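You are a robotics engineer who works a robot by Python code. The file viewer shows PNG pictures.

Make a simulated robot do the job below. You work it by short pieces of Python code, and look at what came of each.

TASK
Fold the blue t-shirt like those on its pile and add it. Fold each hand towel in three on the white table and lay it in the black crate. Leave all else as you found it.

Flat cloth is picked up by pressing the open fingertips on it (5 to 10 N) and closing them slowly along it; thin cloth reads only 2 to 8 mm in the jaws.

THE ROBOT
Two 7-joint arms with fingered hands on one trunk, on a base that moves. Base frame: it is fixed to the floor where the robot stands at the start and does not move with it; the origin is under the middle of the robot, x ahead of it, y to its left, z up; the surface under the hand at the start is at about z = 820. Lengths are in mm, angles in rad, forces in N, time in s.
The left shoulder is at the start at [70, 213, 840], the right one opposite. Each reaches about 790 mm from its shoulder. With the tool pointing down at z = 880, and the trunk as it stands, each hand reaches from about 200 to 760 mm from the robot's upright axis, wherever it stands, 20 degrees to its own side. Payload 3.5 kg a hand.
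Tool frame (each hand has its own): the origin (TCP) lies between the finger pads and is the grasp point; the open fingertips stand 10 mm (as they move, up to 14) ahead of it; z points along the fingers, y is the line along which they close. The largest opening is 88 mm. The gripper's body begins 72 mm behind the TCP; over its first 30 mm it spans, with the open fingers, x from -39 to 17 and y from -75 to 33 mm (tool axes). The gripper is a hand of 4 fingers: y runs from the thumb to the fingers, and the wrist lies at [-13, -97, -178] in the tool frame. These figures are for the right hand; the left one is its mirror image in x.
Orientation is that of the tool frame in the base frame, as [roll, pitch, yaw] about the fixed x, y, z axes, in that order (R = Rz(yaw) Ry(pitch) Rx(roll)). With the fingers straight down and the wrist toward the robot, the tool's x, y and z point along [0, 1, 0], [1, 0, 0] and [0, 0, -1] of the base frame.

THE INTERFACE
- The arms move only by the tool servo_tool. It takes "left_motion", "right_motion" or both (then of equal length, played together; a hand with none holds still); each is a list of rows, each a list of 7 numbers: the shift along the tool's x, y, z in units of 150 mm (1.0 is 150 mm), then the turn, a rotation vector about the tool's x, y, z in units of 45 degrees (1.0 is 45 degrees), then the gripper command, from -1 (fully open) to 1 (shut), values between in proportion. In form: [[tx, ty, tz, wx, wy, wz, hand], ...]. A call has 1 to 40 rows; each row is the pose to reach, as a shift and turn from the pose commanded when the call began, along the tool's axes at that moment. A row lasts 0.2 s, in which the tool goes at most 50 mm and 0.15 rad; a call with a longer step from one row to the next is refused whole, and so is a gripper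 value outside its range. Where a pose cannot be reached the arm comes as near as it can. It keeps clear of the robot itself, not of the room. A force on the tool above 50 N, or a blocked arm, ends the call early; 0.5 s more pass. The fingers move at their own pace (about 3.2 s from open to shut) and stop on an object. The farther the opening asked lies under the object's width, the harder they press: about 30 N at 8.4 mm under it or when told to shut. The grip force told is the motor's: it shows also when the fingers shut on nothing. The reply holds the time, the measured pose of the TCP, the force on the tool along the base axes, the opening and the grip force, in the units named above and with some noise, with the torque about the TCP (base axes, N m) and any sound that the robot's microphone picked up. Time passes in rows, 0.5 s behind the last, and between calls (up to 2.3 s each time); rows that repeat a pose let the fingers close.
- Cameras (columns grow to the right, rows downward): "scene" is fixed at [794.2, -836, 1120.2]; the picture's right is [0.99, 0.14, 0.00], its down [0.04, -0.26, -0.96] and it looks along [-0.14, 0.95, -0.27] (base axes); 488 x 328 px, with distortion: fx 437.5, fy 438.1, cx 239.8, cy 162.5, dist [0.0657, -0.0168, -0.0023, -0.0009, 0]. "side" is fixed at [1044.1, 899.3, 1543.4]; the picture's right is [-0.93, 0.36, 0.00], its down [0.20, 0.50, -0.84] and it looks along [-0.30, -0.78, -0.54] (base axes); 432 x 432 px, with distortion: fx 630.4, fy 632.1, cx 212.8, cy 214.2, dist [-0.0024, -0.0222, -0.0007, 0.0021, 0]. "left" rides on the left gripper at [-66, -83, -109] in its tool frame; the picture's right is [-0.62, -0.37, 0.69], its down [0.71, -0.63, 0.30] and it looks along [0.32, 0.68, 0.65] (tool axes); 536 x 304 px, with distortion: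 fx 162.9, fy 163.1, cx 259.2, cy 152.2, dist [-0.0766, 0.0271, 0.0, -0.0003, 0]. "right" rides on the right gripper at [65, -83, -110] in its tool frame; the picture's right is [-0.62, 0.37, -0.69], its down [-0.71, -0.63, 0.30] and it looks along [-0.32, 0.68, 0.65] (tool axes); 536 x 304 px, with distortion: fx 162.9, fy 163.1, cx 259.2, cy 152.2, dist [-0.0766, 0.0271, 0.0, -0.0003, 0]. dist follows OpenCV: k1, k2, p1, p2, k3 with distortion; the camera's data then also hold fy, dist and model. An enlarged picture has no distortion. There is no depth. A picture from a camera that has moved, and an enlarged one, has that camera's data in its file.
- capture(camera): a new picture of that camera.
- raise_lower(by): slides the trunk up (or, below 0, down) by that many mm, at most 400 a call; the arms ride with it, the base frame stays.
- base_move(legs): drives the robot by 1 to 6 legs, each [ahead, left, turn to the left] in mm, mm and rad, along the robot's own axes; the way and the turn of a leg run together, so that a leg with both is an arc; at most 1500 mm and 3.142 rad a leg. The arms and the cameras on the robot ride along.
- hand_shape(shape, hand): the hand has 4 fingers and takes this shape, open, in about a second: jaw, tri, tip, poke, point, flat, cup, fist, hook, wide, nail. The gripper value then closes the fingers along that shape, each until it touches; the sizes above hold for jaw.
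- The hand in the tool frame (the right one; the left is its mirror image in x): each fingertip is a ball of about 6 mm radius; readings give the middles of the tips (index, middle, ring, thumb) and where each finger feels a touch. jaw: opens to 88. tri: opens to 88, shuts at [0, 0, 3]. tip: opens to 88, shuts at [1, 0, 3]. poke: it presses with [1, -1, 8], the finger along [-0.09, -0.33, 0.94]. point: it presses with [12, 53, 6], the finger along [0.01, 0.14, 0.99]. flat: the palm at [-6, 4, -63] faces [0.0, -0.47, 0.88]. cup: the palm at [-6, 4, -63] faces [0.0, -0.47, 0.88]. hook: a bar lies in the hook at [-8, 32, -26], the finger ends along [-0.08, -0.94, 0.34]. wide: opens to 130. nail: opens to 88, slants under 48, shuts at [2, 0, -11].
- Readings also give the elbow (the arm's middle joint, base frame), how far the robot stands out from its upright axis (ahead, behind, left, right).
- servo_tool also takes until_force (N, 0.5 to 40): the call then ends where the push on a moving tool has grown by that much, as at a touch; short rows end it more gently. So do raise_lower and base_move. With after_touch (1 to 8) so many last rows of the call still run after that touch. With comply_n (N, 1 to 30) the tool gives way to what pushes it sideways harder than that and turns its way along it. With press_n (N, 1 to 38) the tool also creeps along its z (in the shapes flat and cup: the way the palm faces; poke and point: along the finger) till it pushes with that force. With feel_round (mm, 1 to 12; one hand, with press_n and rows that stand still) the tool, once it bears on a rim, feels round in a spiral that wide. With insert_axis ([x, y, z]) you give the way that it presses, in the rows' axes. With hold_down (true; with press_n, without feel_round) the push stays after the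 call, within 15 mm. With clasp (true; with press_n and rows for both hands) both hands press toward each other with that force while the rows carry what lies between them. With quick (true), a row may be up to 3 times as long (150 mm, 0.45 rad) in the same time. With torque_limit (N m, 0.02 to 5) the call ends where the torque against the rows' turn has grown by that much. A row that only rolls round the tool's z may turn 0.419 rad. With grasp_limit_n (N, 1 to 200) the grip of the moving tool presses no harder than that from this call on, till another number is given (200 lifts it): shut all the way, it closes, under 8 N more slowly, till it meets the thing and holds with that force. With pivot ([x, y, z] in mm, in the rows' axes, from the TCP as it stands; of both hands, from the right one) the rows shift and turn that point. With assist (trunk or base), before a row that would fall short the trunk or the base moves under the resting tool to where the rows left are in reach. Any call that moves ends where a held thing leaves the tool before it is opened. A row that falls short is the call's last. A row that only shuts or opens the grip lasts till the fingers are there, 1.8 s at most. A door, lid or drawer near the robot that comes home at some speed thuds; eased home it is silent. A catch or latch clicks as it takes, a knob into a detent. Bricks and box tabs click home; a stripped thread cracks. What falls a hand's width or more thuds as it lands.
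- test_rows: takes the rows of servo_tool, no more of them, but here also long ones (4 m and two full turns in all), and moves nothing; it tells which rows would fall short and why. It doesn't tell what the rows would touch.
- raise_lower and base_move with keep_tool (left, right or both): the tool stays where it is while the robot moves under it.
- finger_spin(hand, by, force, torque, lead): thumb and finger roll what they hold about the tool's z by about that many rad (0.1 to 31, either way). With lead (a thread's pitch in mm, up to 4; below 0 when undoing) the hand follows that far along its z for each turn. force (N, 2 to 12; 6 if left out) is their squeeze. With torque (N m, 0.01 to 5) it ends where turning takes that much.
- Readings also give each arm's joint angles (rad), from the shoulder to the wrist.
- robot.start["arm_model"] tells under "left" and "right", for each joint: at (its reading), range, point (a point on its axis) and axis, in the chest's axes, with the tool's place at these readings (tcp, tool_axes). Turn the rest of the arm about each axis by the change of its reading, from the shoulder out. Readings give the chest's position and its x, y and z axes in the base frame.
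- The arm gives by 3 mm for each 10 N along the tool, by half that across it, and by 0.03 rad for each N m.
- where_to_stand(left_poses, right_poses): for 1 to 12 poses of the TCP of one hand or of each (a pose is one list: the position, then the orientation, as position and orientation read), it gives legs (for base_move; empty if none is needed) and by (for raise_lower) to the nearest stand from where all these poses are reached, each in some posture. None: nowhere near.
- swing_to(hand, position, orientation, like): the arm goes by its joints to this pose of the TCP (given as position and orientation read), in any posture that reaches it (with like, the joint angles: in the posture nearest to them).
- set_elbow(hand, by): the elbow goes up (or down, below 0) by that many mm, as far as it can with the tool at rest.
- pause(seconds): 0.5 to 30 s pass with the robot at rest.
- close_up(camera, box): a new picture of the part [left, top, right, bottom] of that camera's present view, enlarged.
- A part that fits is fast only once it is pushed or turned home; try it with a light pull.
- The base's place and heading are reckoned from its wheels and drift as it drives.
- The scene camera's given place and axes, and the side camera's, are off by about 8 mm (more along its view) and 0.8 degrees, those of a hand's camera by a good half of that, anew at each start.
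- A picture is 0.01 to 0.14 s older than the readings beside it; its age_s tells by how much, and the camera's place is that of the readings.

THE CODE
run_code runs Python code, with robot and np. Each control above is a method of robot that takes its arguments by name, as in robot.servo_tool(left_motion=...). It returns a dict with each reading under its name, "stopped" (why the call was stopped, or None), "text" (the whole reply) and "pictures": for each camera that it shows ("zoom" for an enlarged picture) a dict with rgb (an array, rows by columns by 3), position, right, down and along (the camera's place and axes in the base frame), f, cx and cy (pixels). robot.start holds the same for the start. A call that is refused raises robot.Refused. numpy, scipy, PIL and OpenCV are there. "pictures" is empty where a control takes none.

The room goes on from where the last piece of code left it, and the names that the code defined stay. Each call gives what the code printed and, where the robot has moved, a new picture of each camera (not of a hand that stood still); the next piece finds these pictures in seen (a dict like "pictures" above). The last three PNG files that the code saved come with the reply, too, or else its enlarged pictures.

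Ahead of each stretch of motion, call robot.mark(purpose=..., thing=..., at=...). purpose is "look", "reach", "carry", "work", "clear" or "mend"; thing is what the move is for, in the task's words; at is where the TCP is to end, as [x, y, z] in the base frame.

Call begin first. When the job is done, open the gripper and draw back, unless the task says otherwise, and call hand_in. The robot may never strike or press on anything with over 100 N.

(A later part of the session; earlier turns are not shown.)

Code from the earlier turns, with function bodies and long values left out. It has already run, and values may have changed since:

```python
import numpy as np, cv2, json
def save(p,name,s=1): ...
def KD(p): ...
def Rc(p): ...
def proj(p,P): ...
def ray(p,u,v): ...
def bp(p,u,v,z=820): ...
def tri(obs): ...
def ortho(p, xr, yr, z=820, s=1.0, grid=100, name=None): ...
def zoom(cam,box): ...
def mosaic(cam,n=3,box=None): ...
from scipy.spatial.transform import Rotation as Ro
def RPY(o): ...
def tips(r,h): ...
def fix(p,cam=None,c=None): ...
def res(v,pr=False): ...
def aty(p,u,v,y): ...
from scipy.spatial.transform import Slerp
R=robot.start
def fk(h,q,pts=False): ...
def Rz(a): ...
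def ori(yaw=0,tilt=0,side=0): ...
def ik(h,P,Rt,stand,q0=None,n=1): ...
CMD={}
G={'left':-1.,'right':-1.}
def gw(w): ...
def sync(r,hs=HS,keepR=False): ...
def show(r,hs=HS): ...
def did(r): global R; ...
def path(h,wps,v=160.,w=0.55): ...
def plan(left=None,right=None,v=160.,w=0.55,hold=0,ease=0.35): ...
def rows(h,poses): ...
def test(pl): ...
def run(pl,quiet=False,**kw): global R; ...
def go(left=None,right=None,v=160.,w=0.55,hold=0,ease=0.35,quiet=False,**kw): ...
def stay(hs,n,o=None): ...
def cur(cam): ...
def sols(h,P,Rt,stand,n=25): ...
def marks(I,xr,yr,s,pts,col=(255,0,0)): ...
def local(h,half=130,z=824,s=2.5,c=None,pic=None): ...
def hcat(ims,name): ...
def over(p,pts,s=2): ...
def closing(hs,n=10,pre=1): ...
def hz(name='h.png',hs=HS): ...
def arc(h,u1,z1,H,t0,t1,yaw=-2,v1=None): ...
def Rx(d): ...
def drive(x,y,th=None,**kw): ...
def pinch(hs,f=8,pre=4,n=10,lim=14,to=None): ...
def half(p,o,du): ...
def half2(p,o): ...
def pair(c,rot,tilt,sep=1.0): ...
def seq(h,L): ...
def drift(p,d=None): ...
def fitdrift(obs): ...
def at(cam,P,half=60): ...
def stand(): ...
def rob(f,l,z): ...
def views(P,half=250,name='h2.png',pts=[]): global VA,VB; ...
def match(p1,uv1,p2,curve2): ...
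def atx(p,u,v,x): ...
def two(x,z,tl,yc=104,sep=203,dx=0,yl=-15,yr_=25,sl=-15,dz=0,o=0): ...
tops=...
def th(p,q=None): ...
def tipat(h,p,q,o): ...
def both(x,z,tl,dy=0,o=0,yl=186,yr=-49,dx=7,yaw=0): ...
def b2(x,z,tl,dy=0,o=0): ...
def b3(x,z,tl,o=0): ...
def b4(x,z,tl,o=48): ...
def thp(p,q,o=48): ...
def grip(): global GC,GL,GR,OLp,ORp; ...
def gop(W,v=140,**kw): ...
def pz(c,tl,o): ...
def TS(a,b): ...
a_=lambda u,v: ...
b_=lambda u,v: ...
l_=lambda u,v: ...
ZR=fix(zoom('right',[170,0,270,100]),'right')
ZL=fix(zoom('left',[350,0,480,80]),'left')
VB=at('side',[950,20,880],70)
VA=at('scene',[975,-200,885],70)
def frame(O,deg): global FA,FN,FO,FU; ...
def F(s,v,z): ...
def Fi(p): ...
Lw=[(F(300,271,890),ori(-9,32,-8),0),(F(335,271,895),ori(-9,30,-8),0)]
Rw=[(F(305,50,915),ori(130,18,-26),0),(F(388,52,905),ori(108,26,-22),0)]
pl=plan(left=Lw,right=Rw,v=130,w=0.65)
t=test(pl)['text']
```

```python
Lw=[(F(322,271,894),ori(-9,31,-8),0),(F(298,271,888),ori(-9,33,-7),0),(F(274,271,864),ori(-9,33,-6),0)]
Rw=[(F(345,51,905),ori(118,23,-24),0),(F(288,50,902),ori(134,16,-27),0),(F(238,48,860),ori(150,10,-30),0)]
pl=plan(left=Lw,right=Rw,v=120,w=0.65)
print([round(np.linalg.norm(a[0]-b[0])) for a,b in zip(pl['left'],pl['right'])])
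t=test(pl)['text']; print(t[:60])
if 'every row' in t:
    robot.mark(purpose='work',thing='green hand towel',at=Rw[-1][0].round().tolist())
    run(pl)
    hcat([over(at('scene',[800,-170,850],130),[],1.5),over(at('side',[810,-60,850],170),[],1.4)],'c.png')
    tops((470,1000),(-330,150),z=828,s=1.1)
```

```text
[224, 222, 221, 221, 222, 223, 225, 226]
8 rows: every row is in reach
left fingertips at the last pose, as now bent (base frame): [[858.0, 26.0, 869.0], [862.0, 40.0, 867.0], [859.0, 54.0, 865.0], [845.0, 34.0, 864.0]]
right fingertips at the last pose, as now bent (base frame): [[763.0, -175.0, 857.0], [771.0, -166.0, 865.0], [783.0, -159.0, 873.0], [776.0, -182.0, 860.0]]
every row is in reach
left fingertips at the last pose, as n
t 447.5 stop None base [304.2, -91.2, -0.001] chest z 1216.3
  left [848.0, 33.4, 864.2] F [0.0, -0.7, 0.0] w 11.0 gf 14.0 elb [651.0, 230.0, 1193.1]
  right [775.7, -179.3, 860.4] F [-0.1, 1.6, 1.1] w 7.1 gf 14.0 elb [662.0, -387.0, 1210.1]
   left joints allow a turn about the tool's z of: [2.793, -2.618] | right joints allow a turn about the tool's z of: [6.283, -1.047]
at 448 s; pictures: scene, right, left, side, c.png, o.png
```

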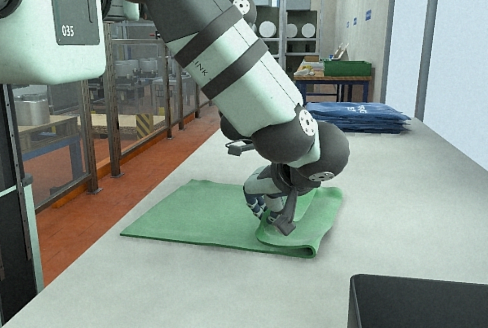

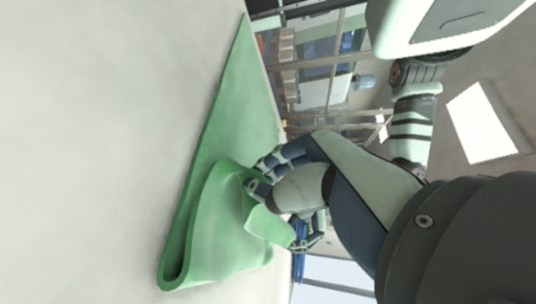

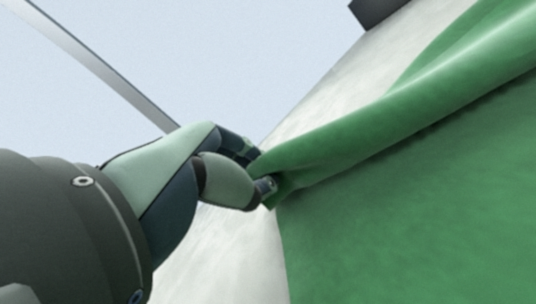

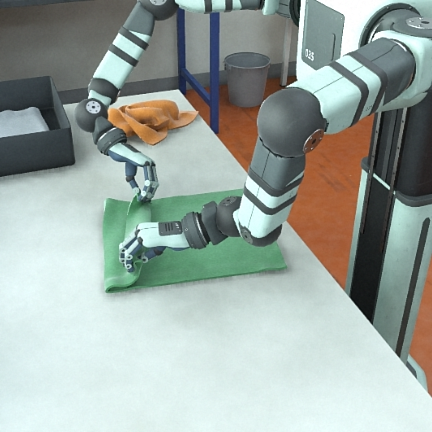

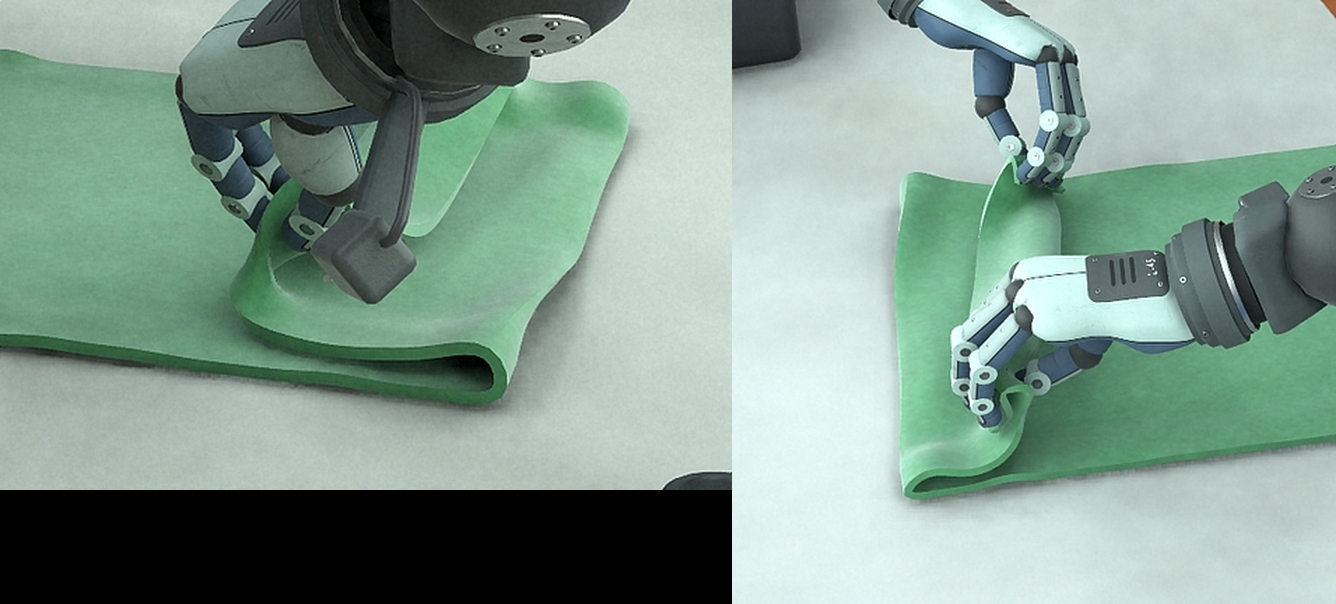

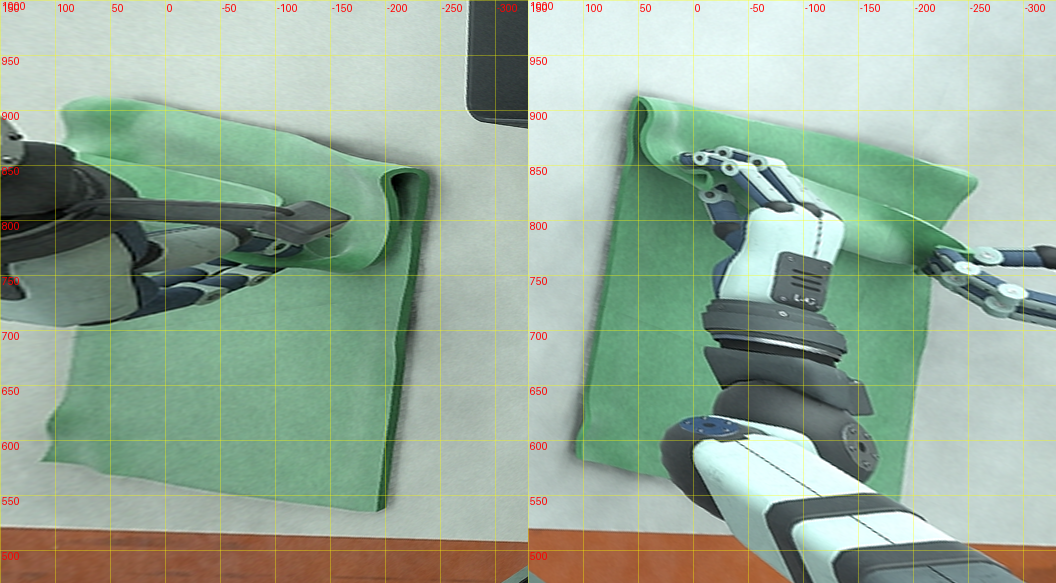

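```python
X=[(268,859,29,0),(266,857,25,22),(264,855,22,22),(260,853,18,22),(251,850,14,22),(238,847,10,22),(222,845,7,22),(204,844,5,22),(186,844,5,22),(170,847,4,22),(160,858,3,22)]
pl={'left':seq('left',[(F(s,268,z),ori(-9,tl,-5),o) for s,z,tl,o in X])}
p0,q0=CMD['right']; p1=F(212,18,853); q1=ori(165,5,-32)
fr=[0,0,0,0.05,0.2,0.4,0.6,0.78,0.92,1,1]; SL=Slerp([0,1],Ro.from_matrix([q0,q1]))
pl['right']=[(p0+(p1-p0)*f,SL(f).as_matrix(),1.) for f in fr]
t=test(pl)['text']; print(t[:160])
if 'every row' in t:
    robot.mark(purpose='work',thing='green hand towel',at=F(160,268,858).round().tolist())
    run(pl)
    hcat([over(at('scene',[780,-170,850],130),[],1.5),over(at('side',[790,-60,850],170),[],1.4)],'d.png')
```

```text
11 rows: every row is in reach
left fingertips at the last pose, as now bent (base frame): [[746.0, 41.0, 856.0], [749.0, 55.0, 854.0], [745.0, 70.0, 856.0], [732.0, 49.0, 859.0]]
right fingertips at the last pose, as now bent (base frame): [[732.0, -204.0, 849.0], [738.0, -193.0, 858.0], [746.0, -184.0, 866.0], [746.0, -209.0, 852.0]]
every row is in reach
left fingertips at the last pose, as now bent (base frame): [[746.0, 41.0, 856.0], [749.0, 55.0, 854.0], [745.0, 70.0, 856.0], [732.0, 49.
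t 450.8 stop None base [304.2, -91.2, -0.001] chest z 1216.3
  left [734.3, 48.8, 858.3] F [-0.2, 0.0, -0.3] w 23.4 gf 0.1 elb [619.0, 288.0, 1247.9]
  right [745.6, -204.7, 854.0] F [0.1, 1.9, 1.3] w 7.0 gf 13.9 elb [665.0, -372.0, 1226.2]
   left joints allow a turn about the tool's z of: [3.316, 0.0] | right joints allow a turn about the tool's z of: [3.142, -0.698]
at 451 s; pictures: scene, right, left, side, d.png
```

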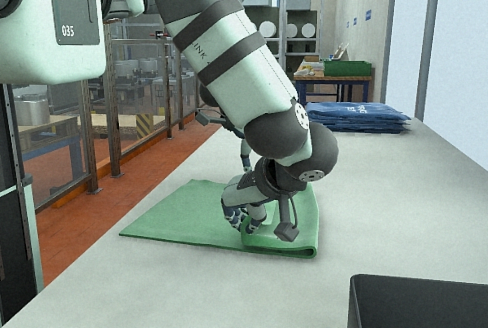

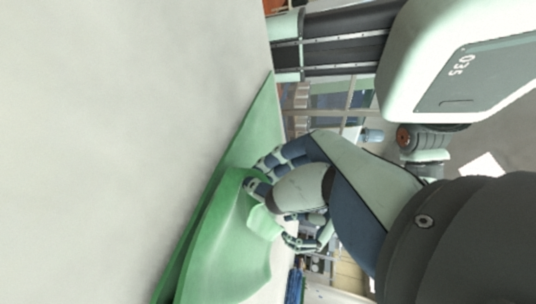

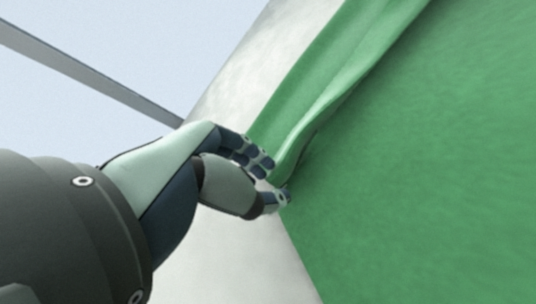

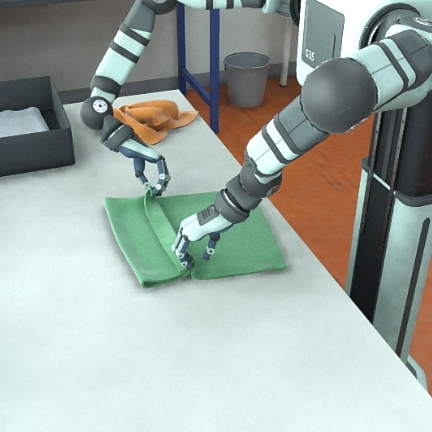

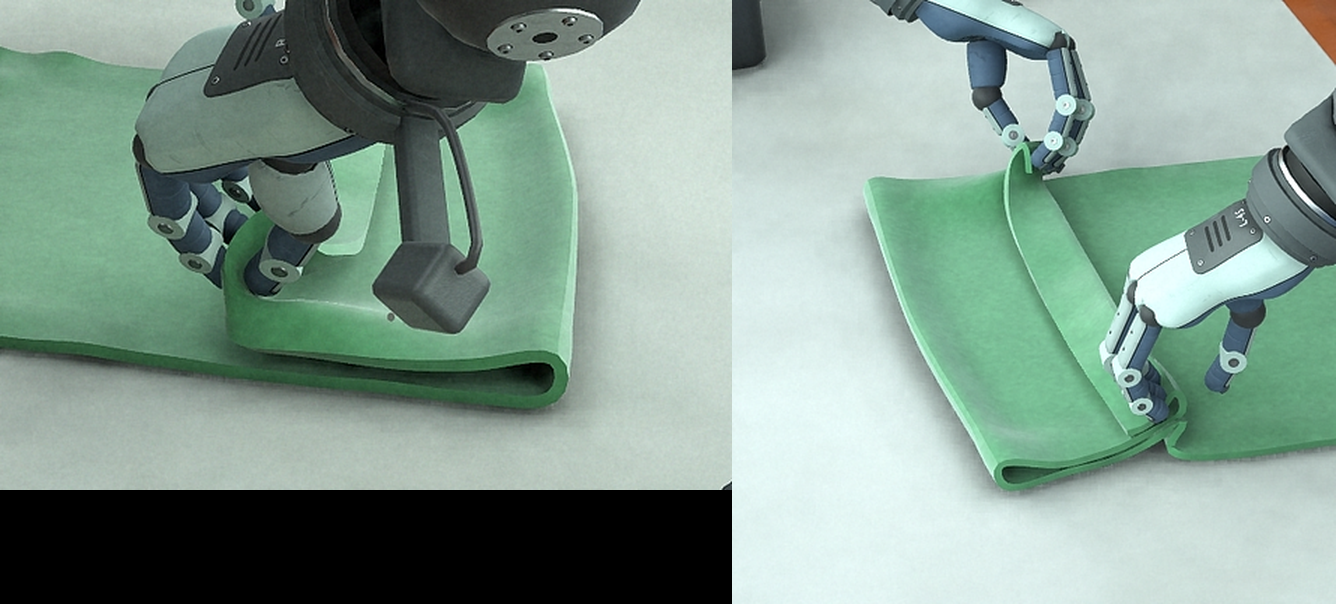

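```python
tops((500,950),(-300,140),z=832,s=1.4)
VB=at('side',[780,45,840],85); hcat([over(VB,[],1.6),over(fix(zoom('left',[220,60,400,230]),'left'),[],1.5)],'c.png')
```

```text
at 451 s; pictures: o.png, c.png
```

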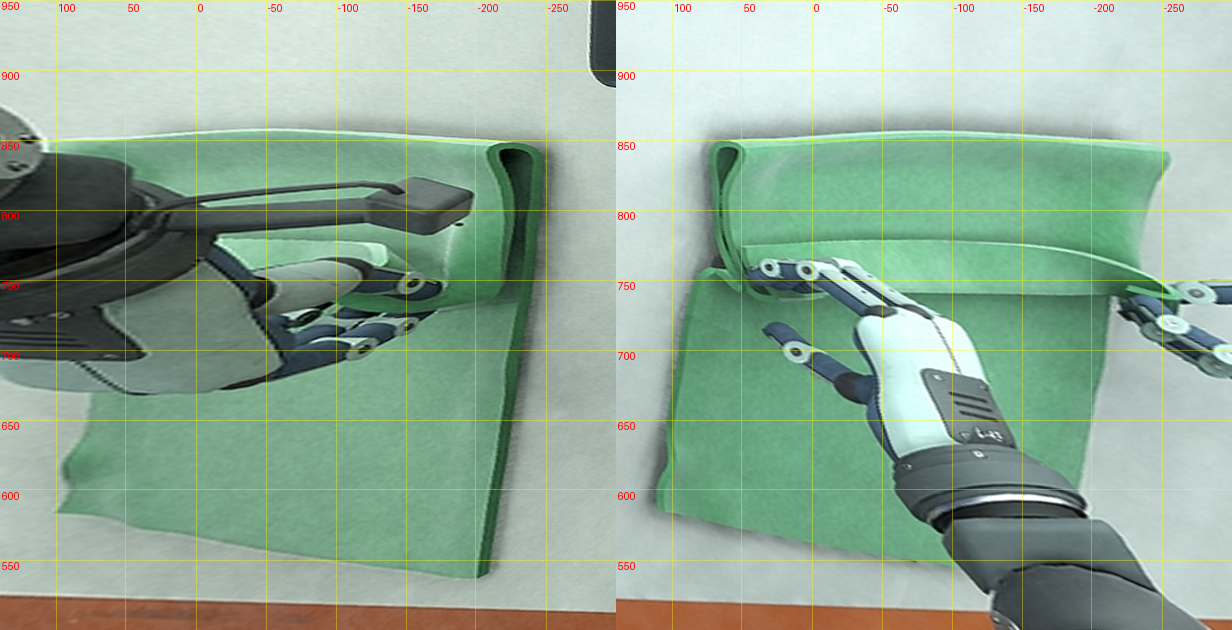

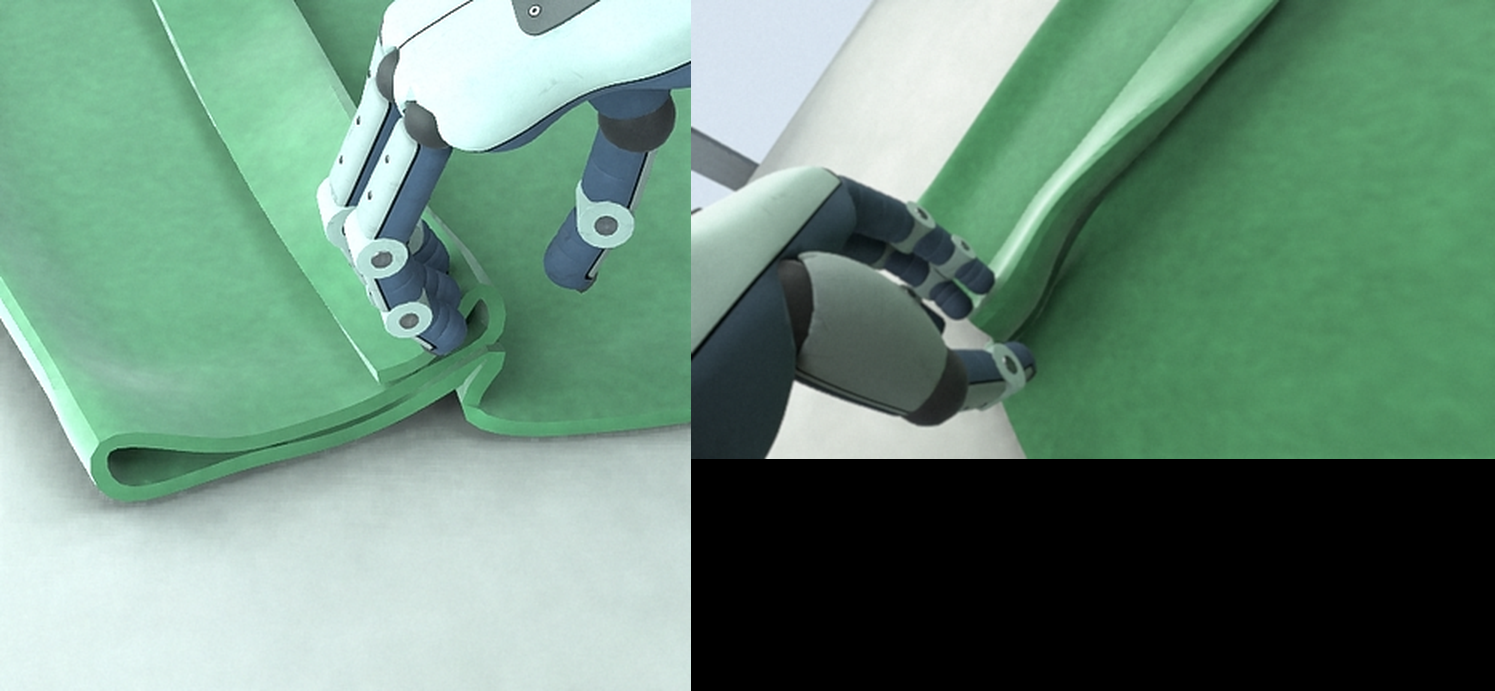

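```python
qa=ori(-6,-18,-4)
def tp(p,q=None,o=23): 
    q=qa if q is None else q
    return np.array(p,float)-q@np.array([0,o/2+6.5,3.0])
Lw=[([742,47,880],ori(-8,-3,-5),23),(tp([805,34,866]),qa,23),(tp([812,33,837.5]),qa,23),(tp([842,27,837]),qa,23),(tp([871,21,837]),qa,23),(tp([872,21,845]),qa,23)]
pl=plan(left=Lw,v=70)
t=test(pl)['text']; print(t[:60])
if 'every row' in t:
    robot.mark(purpose='mend',thing='green hand towel',at=Lw[-1][0].round().tolist())
    run(pl)
    tops((500,950),(-300,140),z=832,s=1.2)
    hcat([over(at('side',[820,20,840],110),[],1.5),over(at('scene',[790,-170,850],130),[],1.4)],'d.png')
```

```text
13 rows: every row is in reach
left fingertips at the last pose, as now bent (base frame): [[871.0, 16.0, 846.0], [872.0, 29.0, 845.0], [875.0, 44.0, 847.0], [839.0, 24.0, 857.0]]
every row is in reach
left fingertips at the last pose, as n
t 453.8 stop None base [304.2, -91.2, -0.001] chest z 1216.5
  left [856.5, 22.5, 853.8] F [0.0, 0.3, 0.3] w 23.2 gf 0.1 elb [664.2, 184.0, 1252.9]
   left joints allow a turn about the tool's z of: [1.571, -1.047]
at 454 s; pictures: scene, left, side, o.png, d.png
```

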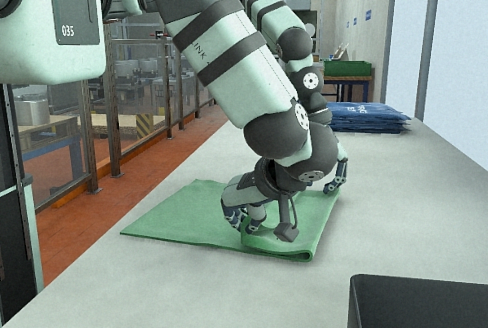

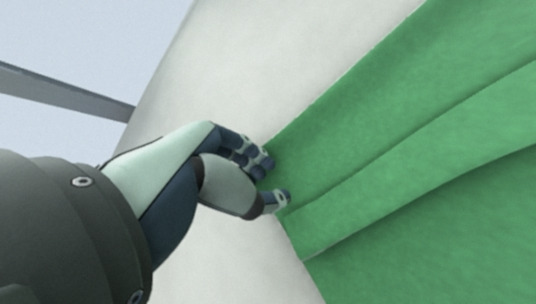

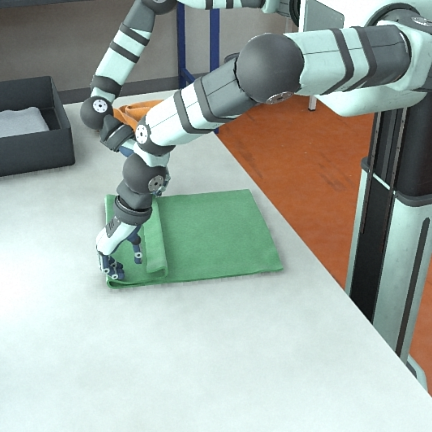

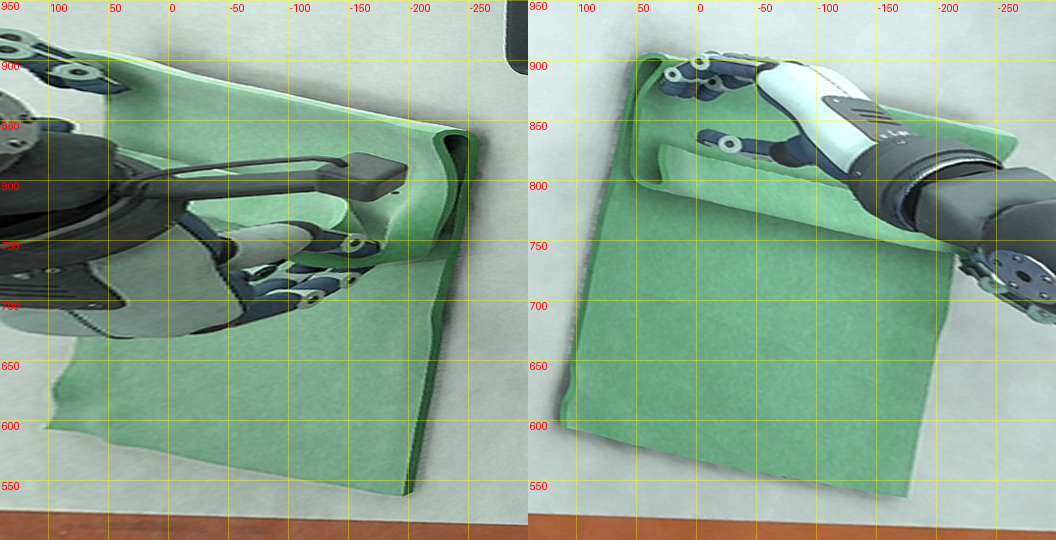

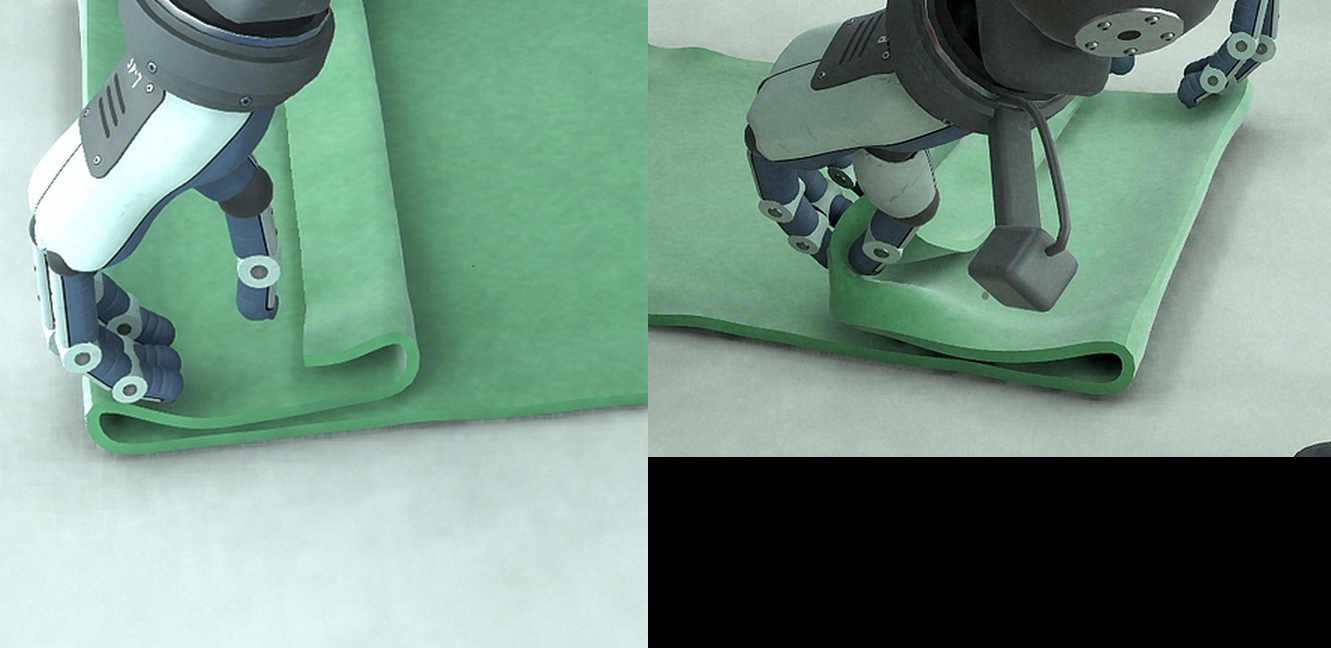

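```python
qb=ori(-11,-33,-4)
P=[(858,21,843.5),(840,24,842),(826,27,843),(808,31,851),(788,35,862),(765,39,862),(745,43,851),(728,47,849)]
Lw=[(tp(p,qb,30),qb,30) for p in P]
pl=plan(left=Lw,v=60)
t=test(pl)['text']; print(t[:60])
if 'every row' in t:
    robot.mark(purpose='mend',thing='green hand towel',at=Lw[-1][0].round().tolist())
    run(pl)
    hcat([over(at('side',[790,-50,840],170),[],1.5),over(at('scene',[790,-170,850],130),[],1.4)],'c.png')
```

```text
15 rows: every row is in reach
left fingertips at the last pose, as now bent (base frame): [[724.0, 42.0, 852.0], [727.0, 57.0, 850.0], [730.0, 70.0, 853.0], [697.0, 53.0, 871.0]]
every row is in reach
left fingertips at the last pose, as n
t 457.3 stop None base [304.2, -91.2, -0.001] chest z 1217.7
  left [712.1, 49.6, 863.1] F [0.1, 0.1, -0.1] w 29.9 gf 0.0 elb [644.9, 231.0, 1279.9]
   left joints allow a turn about the tool's z of: [2.967, -1.571]
at 457 s; pictures: scene, left, side, c.png
```

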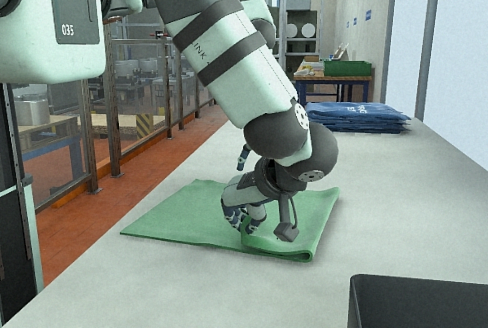

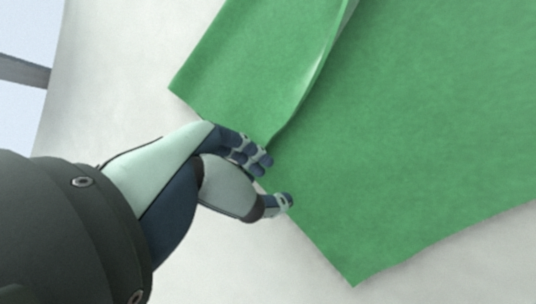

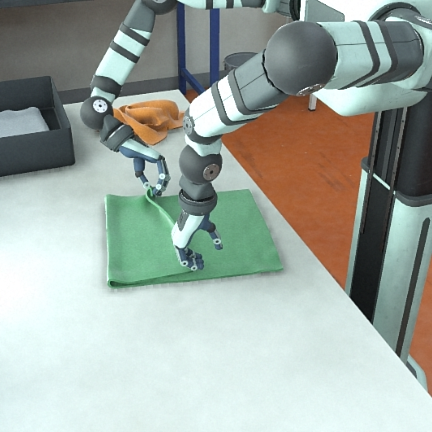

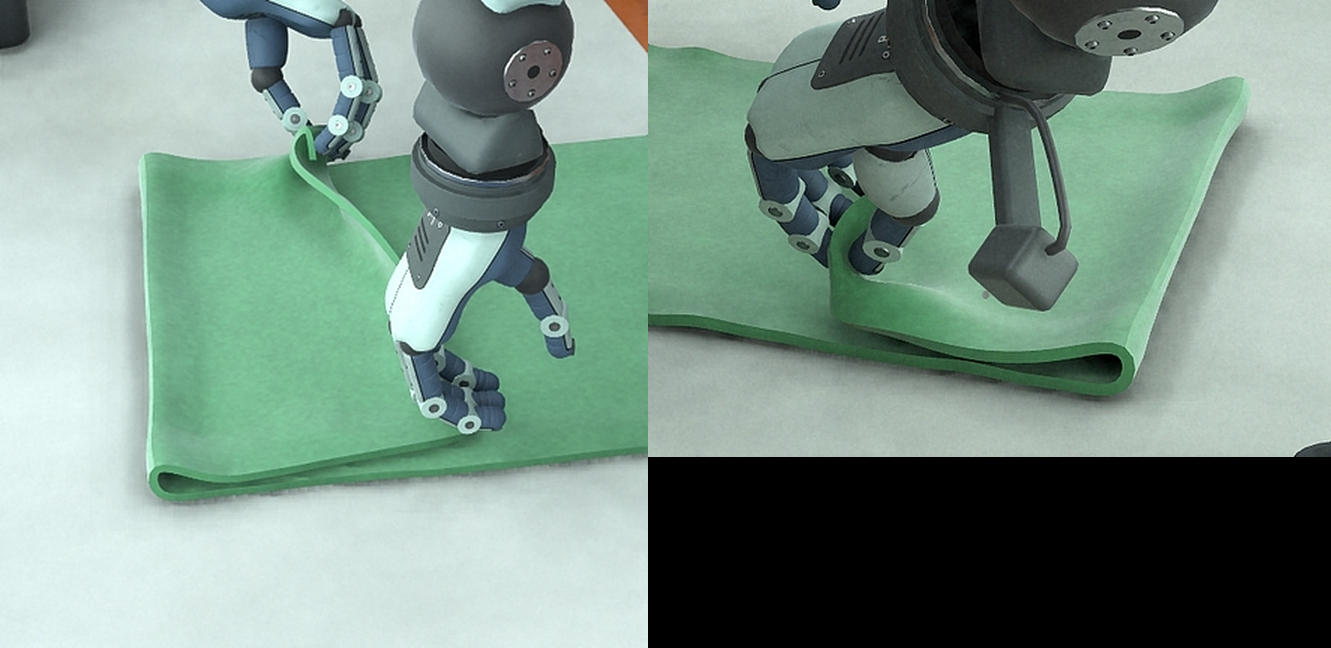

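```python
import inspect
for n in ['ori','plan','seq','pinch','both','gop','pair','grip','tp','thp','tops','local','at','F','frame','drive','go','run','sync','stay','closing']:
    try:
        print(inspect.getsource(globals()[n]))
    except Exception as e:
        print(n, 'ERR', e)
print(CMD, G)
```

```text
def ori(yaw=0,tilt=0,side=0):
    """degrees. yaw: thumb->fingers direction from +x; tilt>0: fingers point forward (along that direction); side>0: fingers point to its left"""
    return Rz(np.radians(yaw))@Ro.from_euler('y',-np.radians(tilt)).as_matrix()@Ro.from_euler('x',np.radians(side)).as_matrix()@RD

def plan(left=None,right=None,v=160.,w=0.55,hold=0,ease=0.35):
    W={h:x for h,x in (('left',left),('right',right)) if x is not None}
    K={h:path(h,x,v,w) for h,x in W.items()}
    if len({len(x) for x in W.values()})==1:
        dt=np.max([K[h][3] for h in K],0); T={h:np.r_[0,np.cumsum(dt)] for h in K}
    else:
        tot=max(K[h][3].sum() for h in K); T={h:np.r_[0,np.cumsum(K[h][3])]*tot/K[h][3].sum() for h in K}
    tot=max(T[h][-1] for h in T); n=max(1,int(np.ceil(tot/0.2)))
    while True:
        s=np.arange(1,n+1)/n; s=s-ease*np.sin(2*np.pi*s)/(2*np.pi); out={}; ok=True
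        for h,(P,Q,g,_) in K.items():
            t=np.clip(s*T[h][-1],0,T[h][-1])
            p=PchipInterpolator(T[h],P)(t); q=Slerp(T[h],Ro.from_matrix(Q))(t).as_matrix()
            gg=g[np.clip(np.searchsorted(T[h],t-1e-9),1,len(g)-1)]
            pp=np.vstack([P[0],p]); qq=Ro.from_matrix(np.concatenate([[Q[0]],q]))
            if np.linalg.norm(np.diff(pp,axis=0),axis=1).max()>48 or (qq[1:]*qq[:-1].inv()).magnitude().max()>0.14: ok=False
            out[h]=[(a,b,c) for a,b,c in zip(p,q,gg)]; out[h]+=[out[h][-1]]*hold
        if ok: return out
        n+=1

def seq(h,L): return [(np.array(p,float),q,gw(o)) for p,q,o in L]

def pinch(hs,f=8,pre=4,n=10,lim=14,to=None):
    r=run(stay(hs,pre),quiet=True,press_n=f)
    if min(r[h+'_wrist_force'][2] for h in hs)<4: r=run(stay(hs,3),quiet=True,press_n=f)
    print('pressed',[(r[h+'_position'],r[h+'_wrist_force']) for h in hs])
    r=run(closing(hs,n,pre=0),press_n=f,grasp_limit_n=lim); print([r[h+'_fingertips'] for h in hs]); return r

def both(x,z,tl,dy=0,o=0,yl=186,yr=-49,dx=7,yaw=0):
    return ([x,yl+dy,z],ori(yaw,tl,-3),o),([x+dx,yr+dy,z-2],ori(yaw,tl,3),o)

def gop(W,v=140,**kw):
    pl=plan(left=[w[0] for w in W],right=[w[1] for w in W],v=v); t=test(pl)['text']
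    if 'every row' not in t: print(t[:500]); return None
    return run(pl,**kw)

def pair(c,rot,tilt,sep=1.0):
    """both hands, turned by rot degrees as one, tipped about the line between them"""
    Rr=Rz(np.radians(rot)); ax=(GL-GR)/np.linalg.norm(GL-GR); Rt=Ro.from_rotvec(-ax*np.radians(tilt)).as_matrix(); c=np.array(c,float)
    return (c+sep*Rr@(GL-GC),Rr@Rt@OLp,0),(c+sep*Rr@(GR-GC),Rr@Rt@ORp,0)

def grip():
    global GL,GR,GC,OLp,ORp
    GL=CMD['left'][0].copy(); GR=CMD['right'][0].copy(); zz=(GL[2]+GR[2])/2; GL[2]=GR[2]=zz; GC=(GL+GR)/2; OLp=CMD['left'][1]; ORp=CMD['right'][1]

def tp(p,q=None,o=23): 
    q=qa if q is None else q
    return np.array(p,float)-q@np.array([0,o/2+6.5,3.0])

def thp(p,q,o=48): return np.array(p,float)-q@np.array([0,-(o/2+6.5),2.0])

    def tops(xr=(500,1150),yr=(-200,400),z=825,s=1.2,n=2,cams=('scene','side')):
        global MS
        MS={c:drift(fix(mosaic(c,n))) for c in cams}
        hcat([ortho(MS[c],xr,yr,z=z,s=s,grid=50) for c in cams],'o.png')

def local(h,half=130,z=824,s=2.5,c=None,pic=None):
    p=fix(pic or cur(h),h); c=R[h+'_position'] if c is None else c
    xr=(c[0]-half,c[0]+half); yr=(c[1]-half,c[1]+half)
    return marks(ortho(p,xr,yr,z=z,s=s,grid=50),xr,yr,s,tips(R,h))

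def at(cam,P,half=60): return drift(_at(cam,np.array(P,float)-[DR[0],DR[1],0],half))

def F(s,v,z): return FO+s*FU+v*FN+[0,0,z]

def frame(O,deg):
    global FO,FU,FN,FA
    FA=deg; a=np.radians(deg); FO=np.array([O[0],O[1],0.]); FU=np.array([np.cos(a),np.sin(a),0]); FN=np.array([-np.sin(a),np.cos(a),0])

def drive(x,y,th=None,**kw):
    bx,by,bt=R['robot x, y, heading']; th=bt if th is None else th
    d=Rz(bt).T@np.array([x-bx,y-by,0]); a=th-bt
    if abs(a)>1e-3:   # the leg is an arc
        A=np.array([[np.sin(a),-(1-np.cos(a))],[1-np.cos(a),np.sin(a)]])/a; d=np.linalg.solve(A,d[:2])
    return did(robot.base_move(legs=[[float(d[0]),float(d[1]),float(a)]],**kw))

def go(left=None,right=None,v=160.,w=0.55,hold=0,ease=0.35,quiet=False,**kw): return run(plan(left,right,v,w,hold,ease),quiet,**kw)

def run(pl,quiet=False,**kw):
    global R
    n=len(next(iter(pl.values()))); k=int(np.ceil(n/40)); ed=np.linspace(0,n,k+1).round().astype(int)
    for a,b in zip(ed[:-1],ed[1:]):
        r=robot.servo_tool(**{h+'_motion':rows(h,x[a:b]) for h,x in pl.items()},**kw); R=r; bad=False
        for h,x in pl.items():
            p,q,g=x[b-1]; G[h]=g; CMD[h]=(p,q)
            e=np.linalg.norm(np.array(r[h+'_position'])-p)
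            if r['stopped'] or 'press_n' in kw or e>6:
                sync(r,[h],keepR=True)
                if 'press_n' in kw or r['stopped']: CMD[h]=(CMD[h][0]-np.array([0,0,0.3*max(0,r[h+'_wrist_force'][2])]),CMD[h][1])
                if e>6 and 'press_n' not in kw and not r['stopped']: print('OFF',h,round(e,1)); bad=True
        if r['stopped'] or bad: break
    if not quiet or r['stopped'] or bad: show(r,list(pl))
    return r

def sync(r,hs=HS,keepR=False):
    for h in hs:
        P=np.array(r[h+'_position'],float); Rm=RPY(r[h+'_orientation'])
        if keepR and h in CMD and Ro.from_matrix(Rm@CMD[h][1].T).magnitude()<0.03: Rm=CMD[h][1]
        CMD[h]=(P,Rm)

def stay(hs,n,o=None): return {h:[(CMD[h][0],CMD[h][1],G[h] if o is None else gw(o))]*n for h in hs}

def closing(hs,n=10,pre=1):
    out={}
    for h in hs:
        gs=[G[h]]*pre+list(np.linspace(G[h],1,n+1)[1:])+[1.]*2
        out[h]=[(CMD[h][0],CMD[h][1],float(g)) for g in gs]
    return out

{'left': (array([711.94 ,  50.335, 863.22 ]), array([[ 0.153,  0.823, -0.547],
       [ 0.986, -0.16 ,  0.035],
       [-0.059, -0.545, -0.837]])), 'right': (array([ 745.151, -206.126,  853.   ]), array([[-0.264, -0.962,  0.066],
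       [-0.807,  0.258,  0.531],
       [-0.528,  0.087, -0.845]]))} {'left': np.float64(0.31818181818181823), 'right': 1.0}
at 457 s; pictures: none, as the robot has not moved
```

```python
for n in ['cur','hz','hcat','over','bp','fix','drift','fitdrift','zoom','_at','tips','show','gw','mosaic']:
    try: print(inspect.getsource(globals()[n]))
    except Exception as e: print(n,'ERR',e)
frame((537,-185),-11.5)
tops(xr=(480,1000),yr=(-330,180),z=828,s=1.6)
a=at('scene',(720,-150,840),150); b=at('side',(720,-100,840),200)
print(type(a), a.keys() if isinstance(a,dict) else None)
hcat([a['rgb'],b['rgb']],'c.png')
hcat([cur('left')['rgb'],cur('right')['rgb']],'d.png')
```

```text
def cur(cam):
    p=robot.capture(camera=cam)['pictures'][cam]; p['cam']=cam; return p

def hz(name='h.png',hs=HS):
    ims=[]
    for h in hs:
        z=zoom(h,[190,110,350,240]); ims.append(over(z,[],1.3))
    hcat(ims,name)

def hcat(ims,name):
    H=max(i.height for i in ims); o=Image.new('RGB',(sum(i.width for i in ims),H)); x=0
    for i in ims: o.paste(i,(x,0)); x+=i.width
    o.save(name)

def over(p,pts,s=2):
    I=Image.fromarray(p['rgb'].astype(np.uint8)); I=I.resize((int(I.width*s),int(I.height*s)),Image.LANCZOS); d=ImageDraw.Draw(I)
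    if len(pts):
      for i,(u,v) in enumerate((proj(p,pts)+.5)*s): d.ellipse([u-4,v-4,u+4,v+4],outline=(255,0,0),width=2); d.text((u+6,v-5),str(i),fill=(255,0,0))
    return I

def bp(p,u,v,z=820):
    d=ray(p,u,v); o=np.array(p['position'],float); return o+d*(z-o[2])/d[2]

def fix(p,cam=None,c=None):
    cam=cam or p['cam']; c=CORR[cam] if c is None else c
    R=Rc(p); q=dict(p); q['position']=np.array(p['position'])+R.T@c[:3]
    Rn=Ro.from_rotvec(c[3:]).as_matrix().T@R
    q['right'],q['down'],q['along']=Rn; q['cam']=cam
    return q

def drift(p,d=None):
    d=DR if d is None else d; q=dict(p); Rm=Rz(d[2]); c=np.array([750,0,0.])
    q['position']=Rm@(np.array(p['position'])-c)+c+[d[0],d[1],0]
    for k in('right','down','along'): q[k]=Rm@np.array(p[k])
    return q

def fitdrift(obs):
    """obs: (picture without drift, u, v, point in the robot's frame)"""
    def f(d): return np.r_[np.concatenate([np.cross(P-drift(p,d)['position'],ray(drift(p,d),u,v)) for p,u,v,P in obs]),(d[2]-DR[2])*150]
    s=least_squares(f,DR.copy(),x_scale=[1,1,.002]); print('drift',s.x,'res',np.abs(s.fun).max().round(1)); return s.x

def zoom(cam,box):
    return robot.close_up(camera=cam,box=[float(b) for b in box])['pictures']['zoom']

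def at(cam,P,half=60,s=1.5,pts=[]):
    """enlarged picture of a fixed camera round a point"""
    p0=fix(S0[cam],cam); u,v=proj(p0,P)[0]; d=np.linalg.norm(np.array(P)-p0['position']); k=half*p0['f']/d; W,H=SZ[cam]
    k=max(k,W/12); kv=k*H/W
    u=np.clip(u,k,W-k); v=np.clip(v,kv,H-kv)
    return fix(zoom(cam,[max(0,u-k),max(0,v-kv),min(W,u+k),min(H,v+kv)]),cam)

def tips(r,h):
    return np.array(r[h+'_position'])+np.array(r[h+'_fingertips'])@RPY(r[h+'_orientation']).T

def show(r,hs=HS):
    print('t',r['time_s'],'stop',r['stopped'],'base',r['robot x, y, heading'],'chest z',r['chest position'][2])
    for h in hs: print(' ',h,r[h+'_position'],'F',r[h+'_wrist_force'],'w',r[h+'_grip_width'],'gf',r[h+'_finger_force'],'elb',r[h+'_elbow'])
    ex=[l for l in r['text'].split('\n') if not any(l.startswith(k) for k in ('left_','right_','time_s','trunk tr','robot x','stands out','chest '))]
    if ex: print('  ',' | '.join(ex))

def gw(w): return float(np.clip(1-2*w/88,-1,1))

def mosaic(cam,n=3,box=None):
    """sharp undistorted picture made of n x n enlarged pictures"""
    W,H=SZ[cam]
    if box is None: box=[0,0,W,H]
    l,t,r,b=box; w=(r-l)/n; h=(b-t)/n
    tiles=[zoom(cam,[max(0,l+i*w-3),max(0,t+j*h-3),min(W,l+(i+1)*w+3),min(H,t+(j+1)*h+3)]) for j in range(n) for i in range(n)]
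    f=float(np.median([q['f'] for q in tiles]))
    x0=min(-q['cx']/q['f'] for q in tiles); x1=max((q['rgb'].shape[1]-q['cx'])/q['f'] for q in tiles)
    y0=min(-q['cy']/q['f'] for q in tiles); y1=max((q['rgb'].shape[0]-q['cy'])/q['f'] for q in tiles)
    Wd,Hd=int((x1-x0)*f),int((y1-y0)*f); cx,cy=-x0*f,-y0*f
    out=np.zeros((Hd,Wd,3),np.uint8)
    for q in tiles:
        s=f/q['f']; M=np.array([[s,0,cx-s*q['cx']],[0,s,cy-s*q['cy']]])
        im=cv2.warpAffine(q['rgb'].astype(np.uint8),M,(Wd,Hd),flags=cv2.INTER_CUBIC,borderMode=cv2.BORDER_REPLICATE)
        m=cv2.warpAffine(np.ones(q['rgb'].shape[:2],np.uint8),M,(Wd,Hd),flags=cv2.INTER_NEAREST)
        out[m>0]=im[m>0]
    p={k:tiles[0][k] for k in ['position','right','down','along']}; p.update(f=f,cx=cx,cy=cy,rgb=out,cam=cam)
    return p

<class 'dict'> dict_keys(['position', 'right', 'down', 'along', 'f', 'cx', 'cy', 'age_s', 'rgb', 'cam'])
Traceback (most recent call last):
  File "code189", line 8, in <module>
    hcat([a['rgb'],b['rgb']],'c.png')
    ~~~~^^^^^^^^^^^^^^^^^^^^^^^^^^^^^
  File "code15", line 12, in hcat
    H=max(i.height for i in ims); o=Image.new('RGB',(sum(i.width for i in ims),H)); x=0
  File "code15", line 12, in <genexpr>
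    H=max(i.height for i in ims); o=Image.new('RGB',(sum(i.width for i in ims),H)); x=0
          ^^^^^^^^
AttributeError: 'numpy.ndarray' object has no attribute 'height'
at 457 s; pictures: o.png
```

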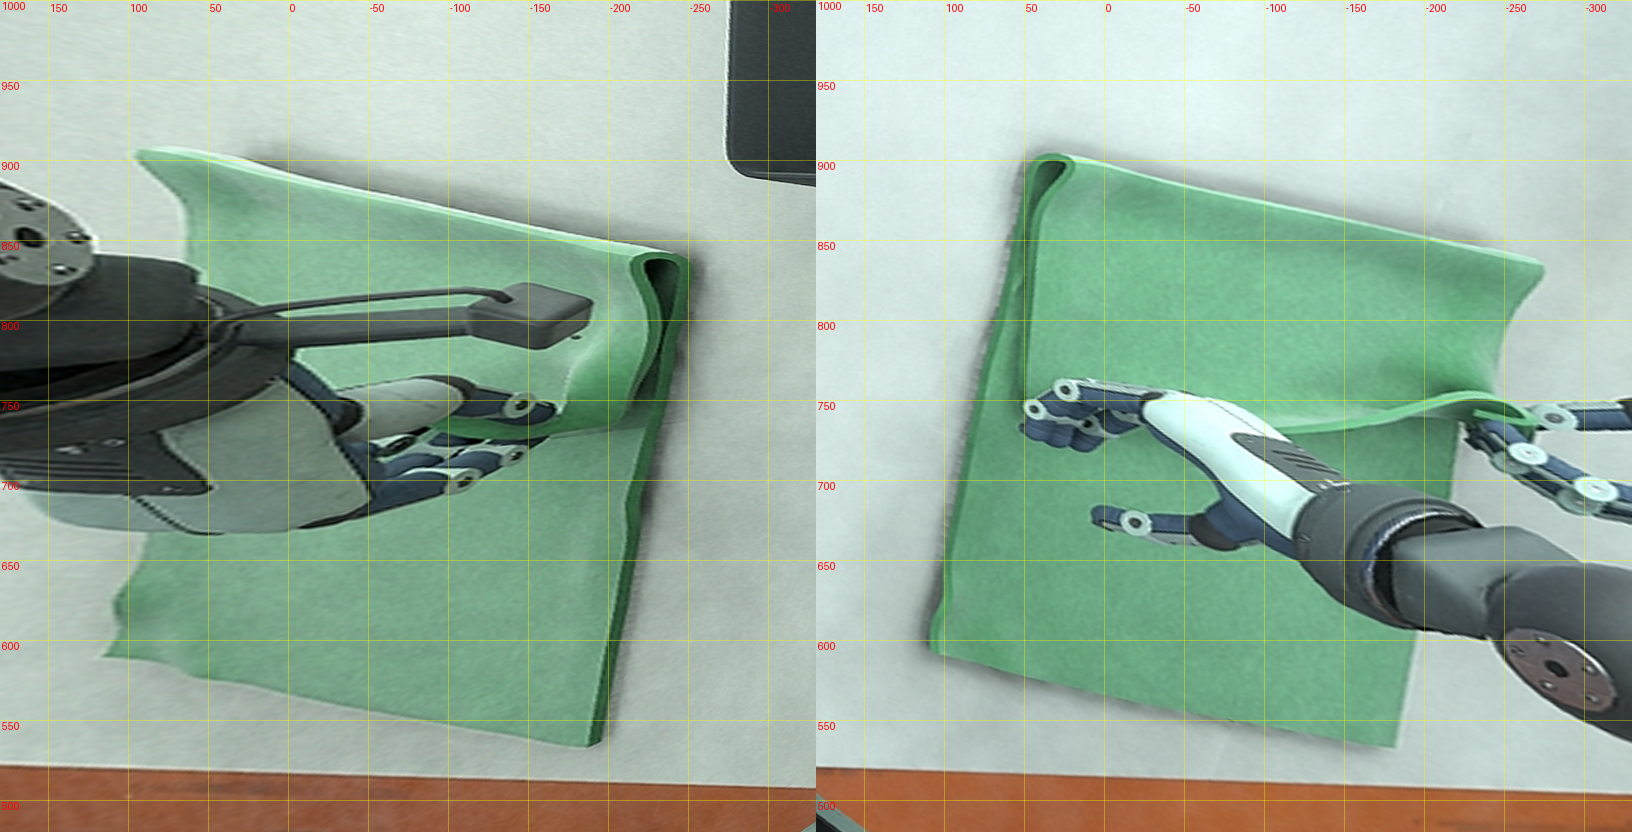

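```python
a=at('scene',(750,-205,850),90); b=at('side',(750,-190,850),100)
T=tips(R,'right'); print(T.round())
hcat([over(a,T,1.6),over(b,T,1.4)],'c.png')
hcat([over(cur('left'),[],1.6),over(cur('right'),[],1.6)],'d.png')
```

```text
[[ 733. -204.  849.]
 [ 739. -193.  857.]
 [ 747. -184.  866.]
 [ 746. -210.  851.]]
at 457 s; pictures: c.png, d.png
```

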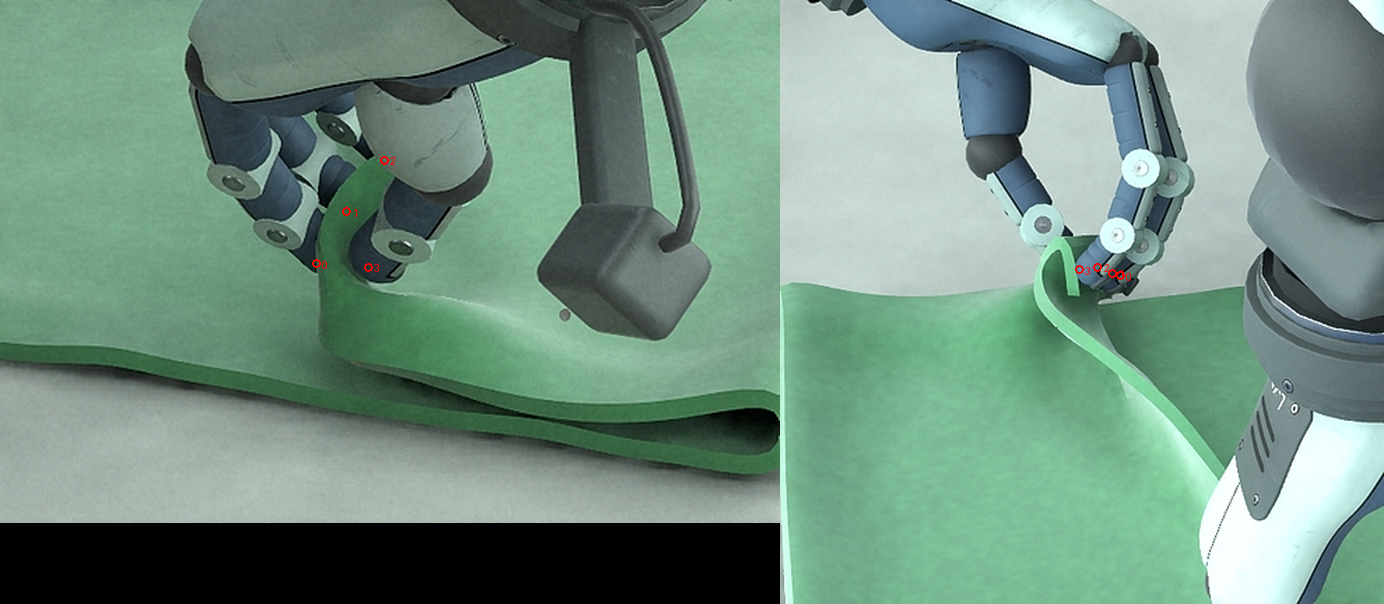

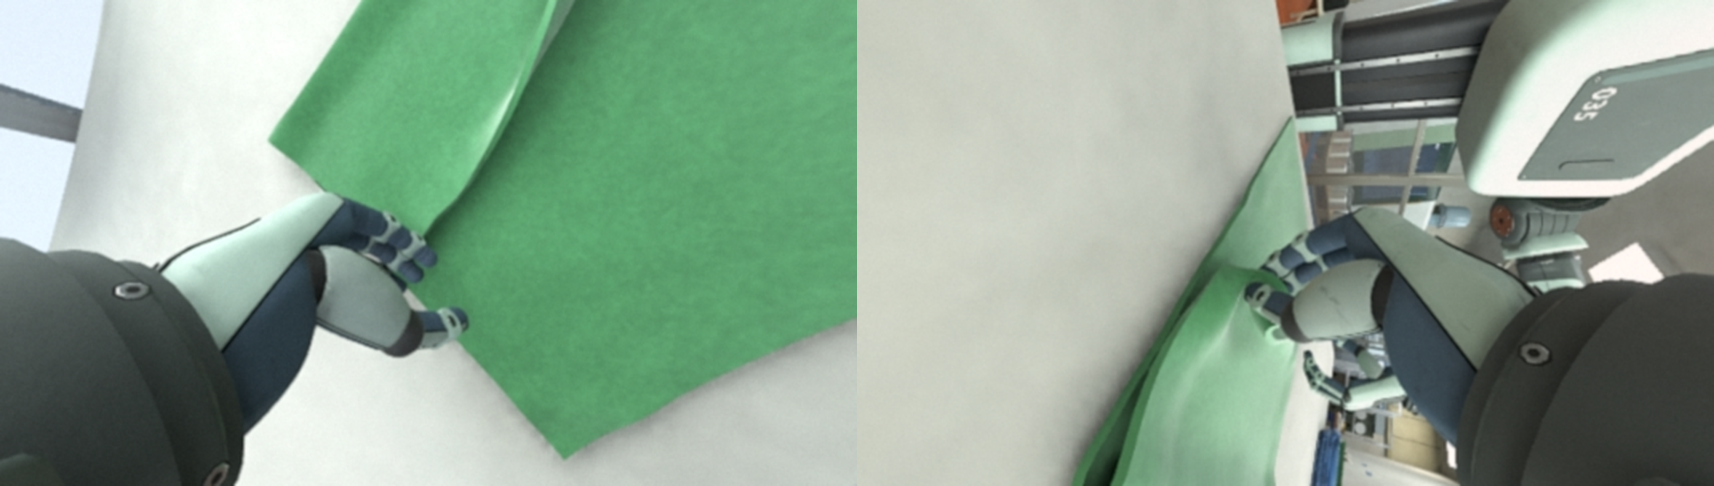

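```python
a=at('scene',(745,-205,850),45); b=at('side',(745,-195,855),50)
zr=zoom('right',[215,130,315,230]); 
hcat([over(a,T,1.6),over(b,T,1.5)],'c.png')
pl_=fix(cur('left'),'left'); print(proj(pl_,[T[0]]))
hcat([over(zr,[],1.5),over(zoom('left',[380,0,536,100]),[],1.5)],'d.png')
```

```text
[[ 502.567 -209.308]]
at 457 s; pictures: c.png, d.png
```

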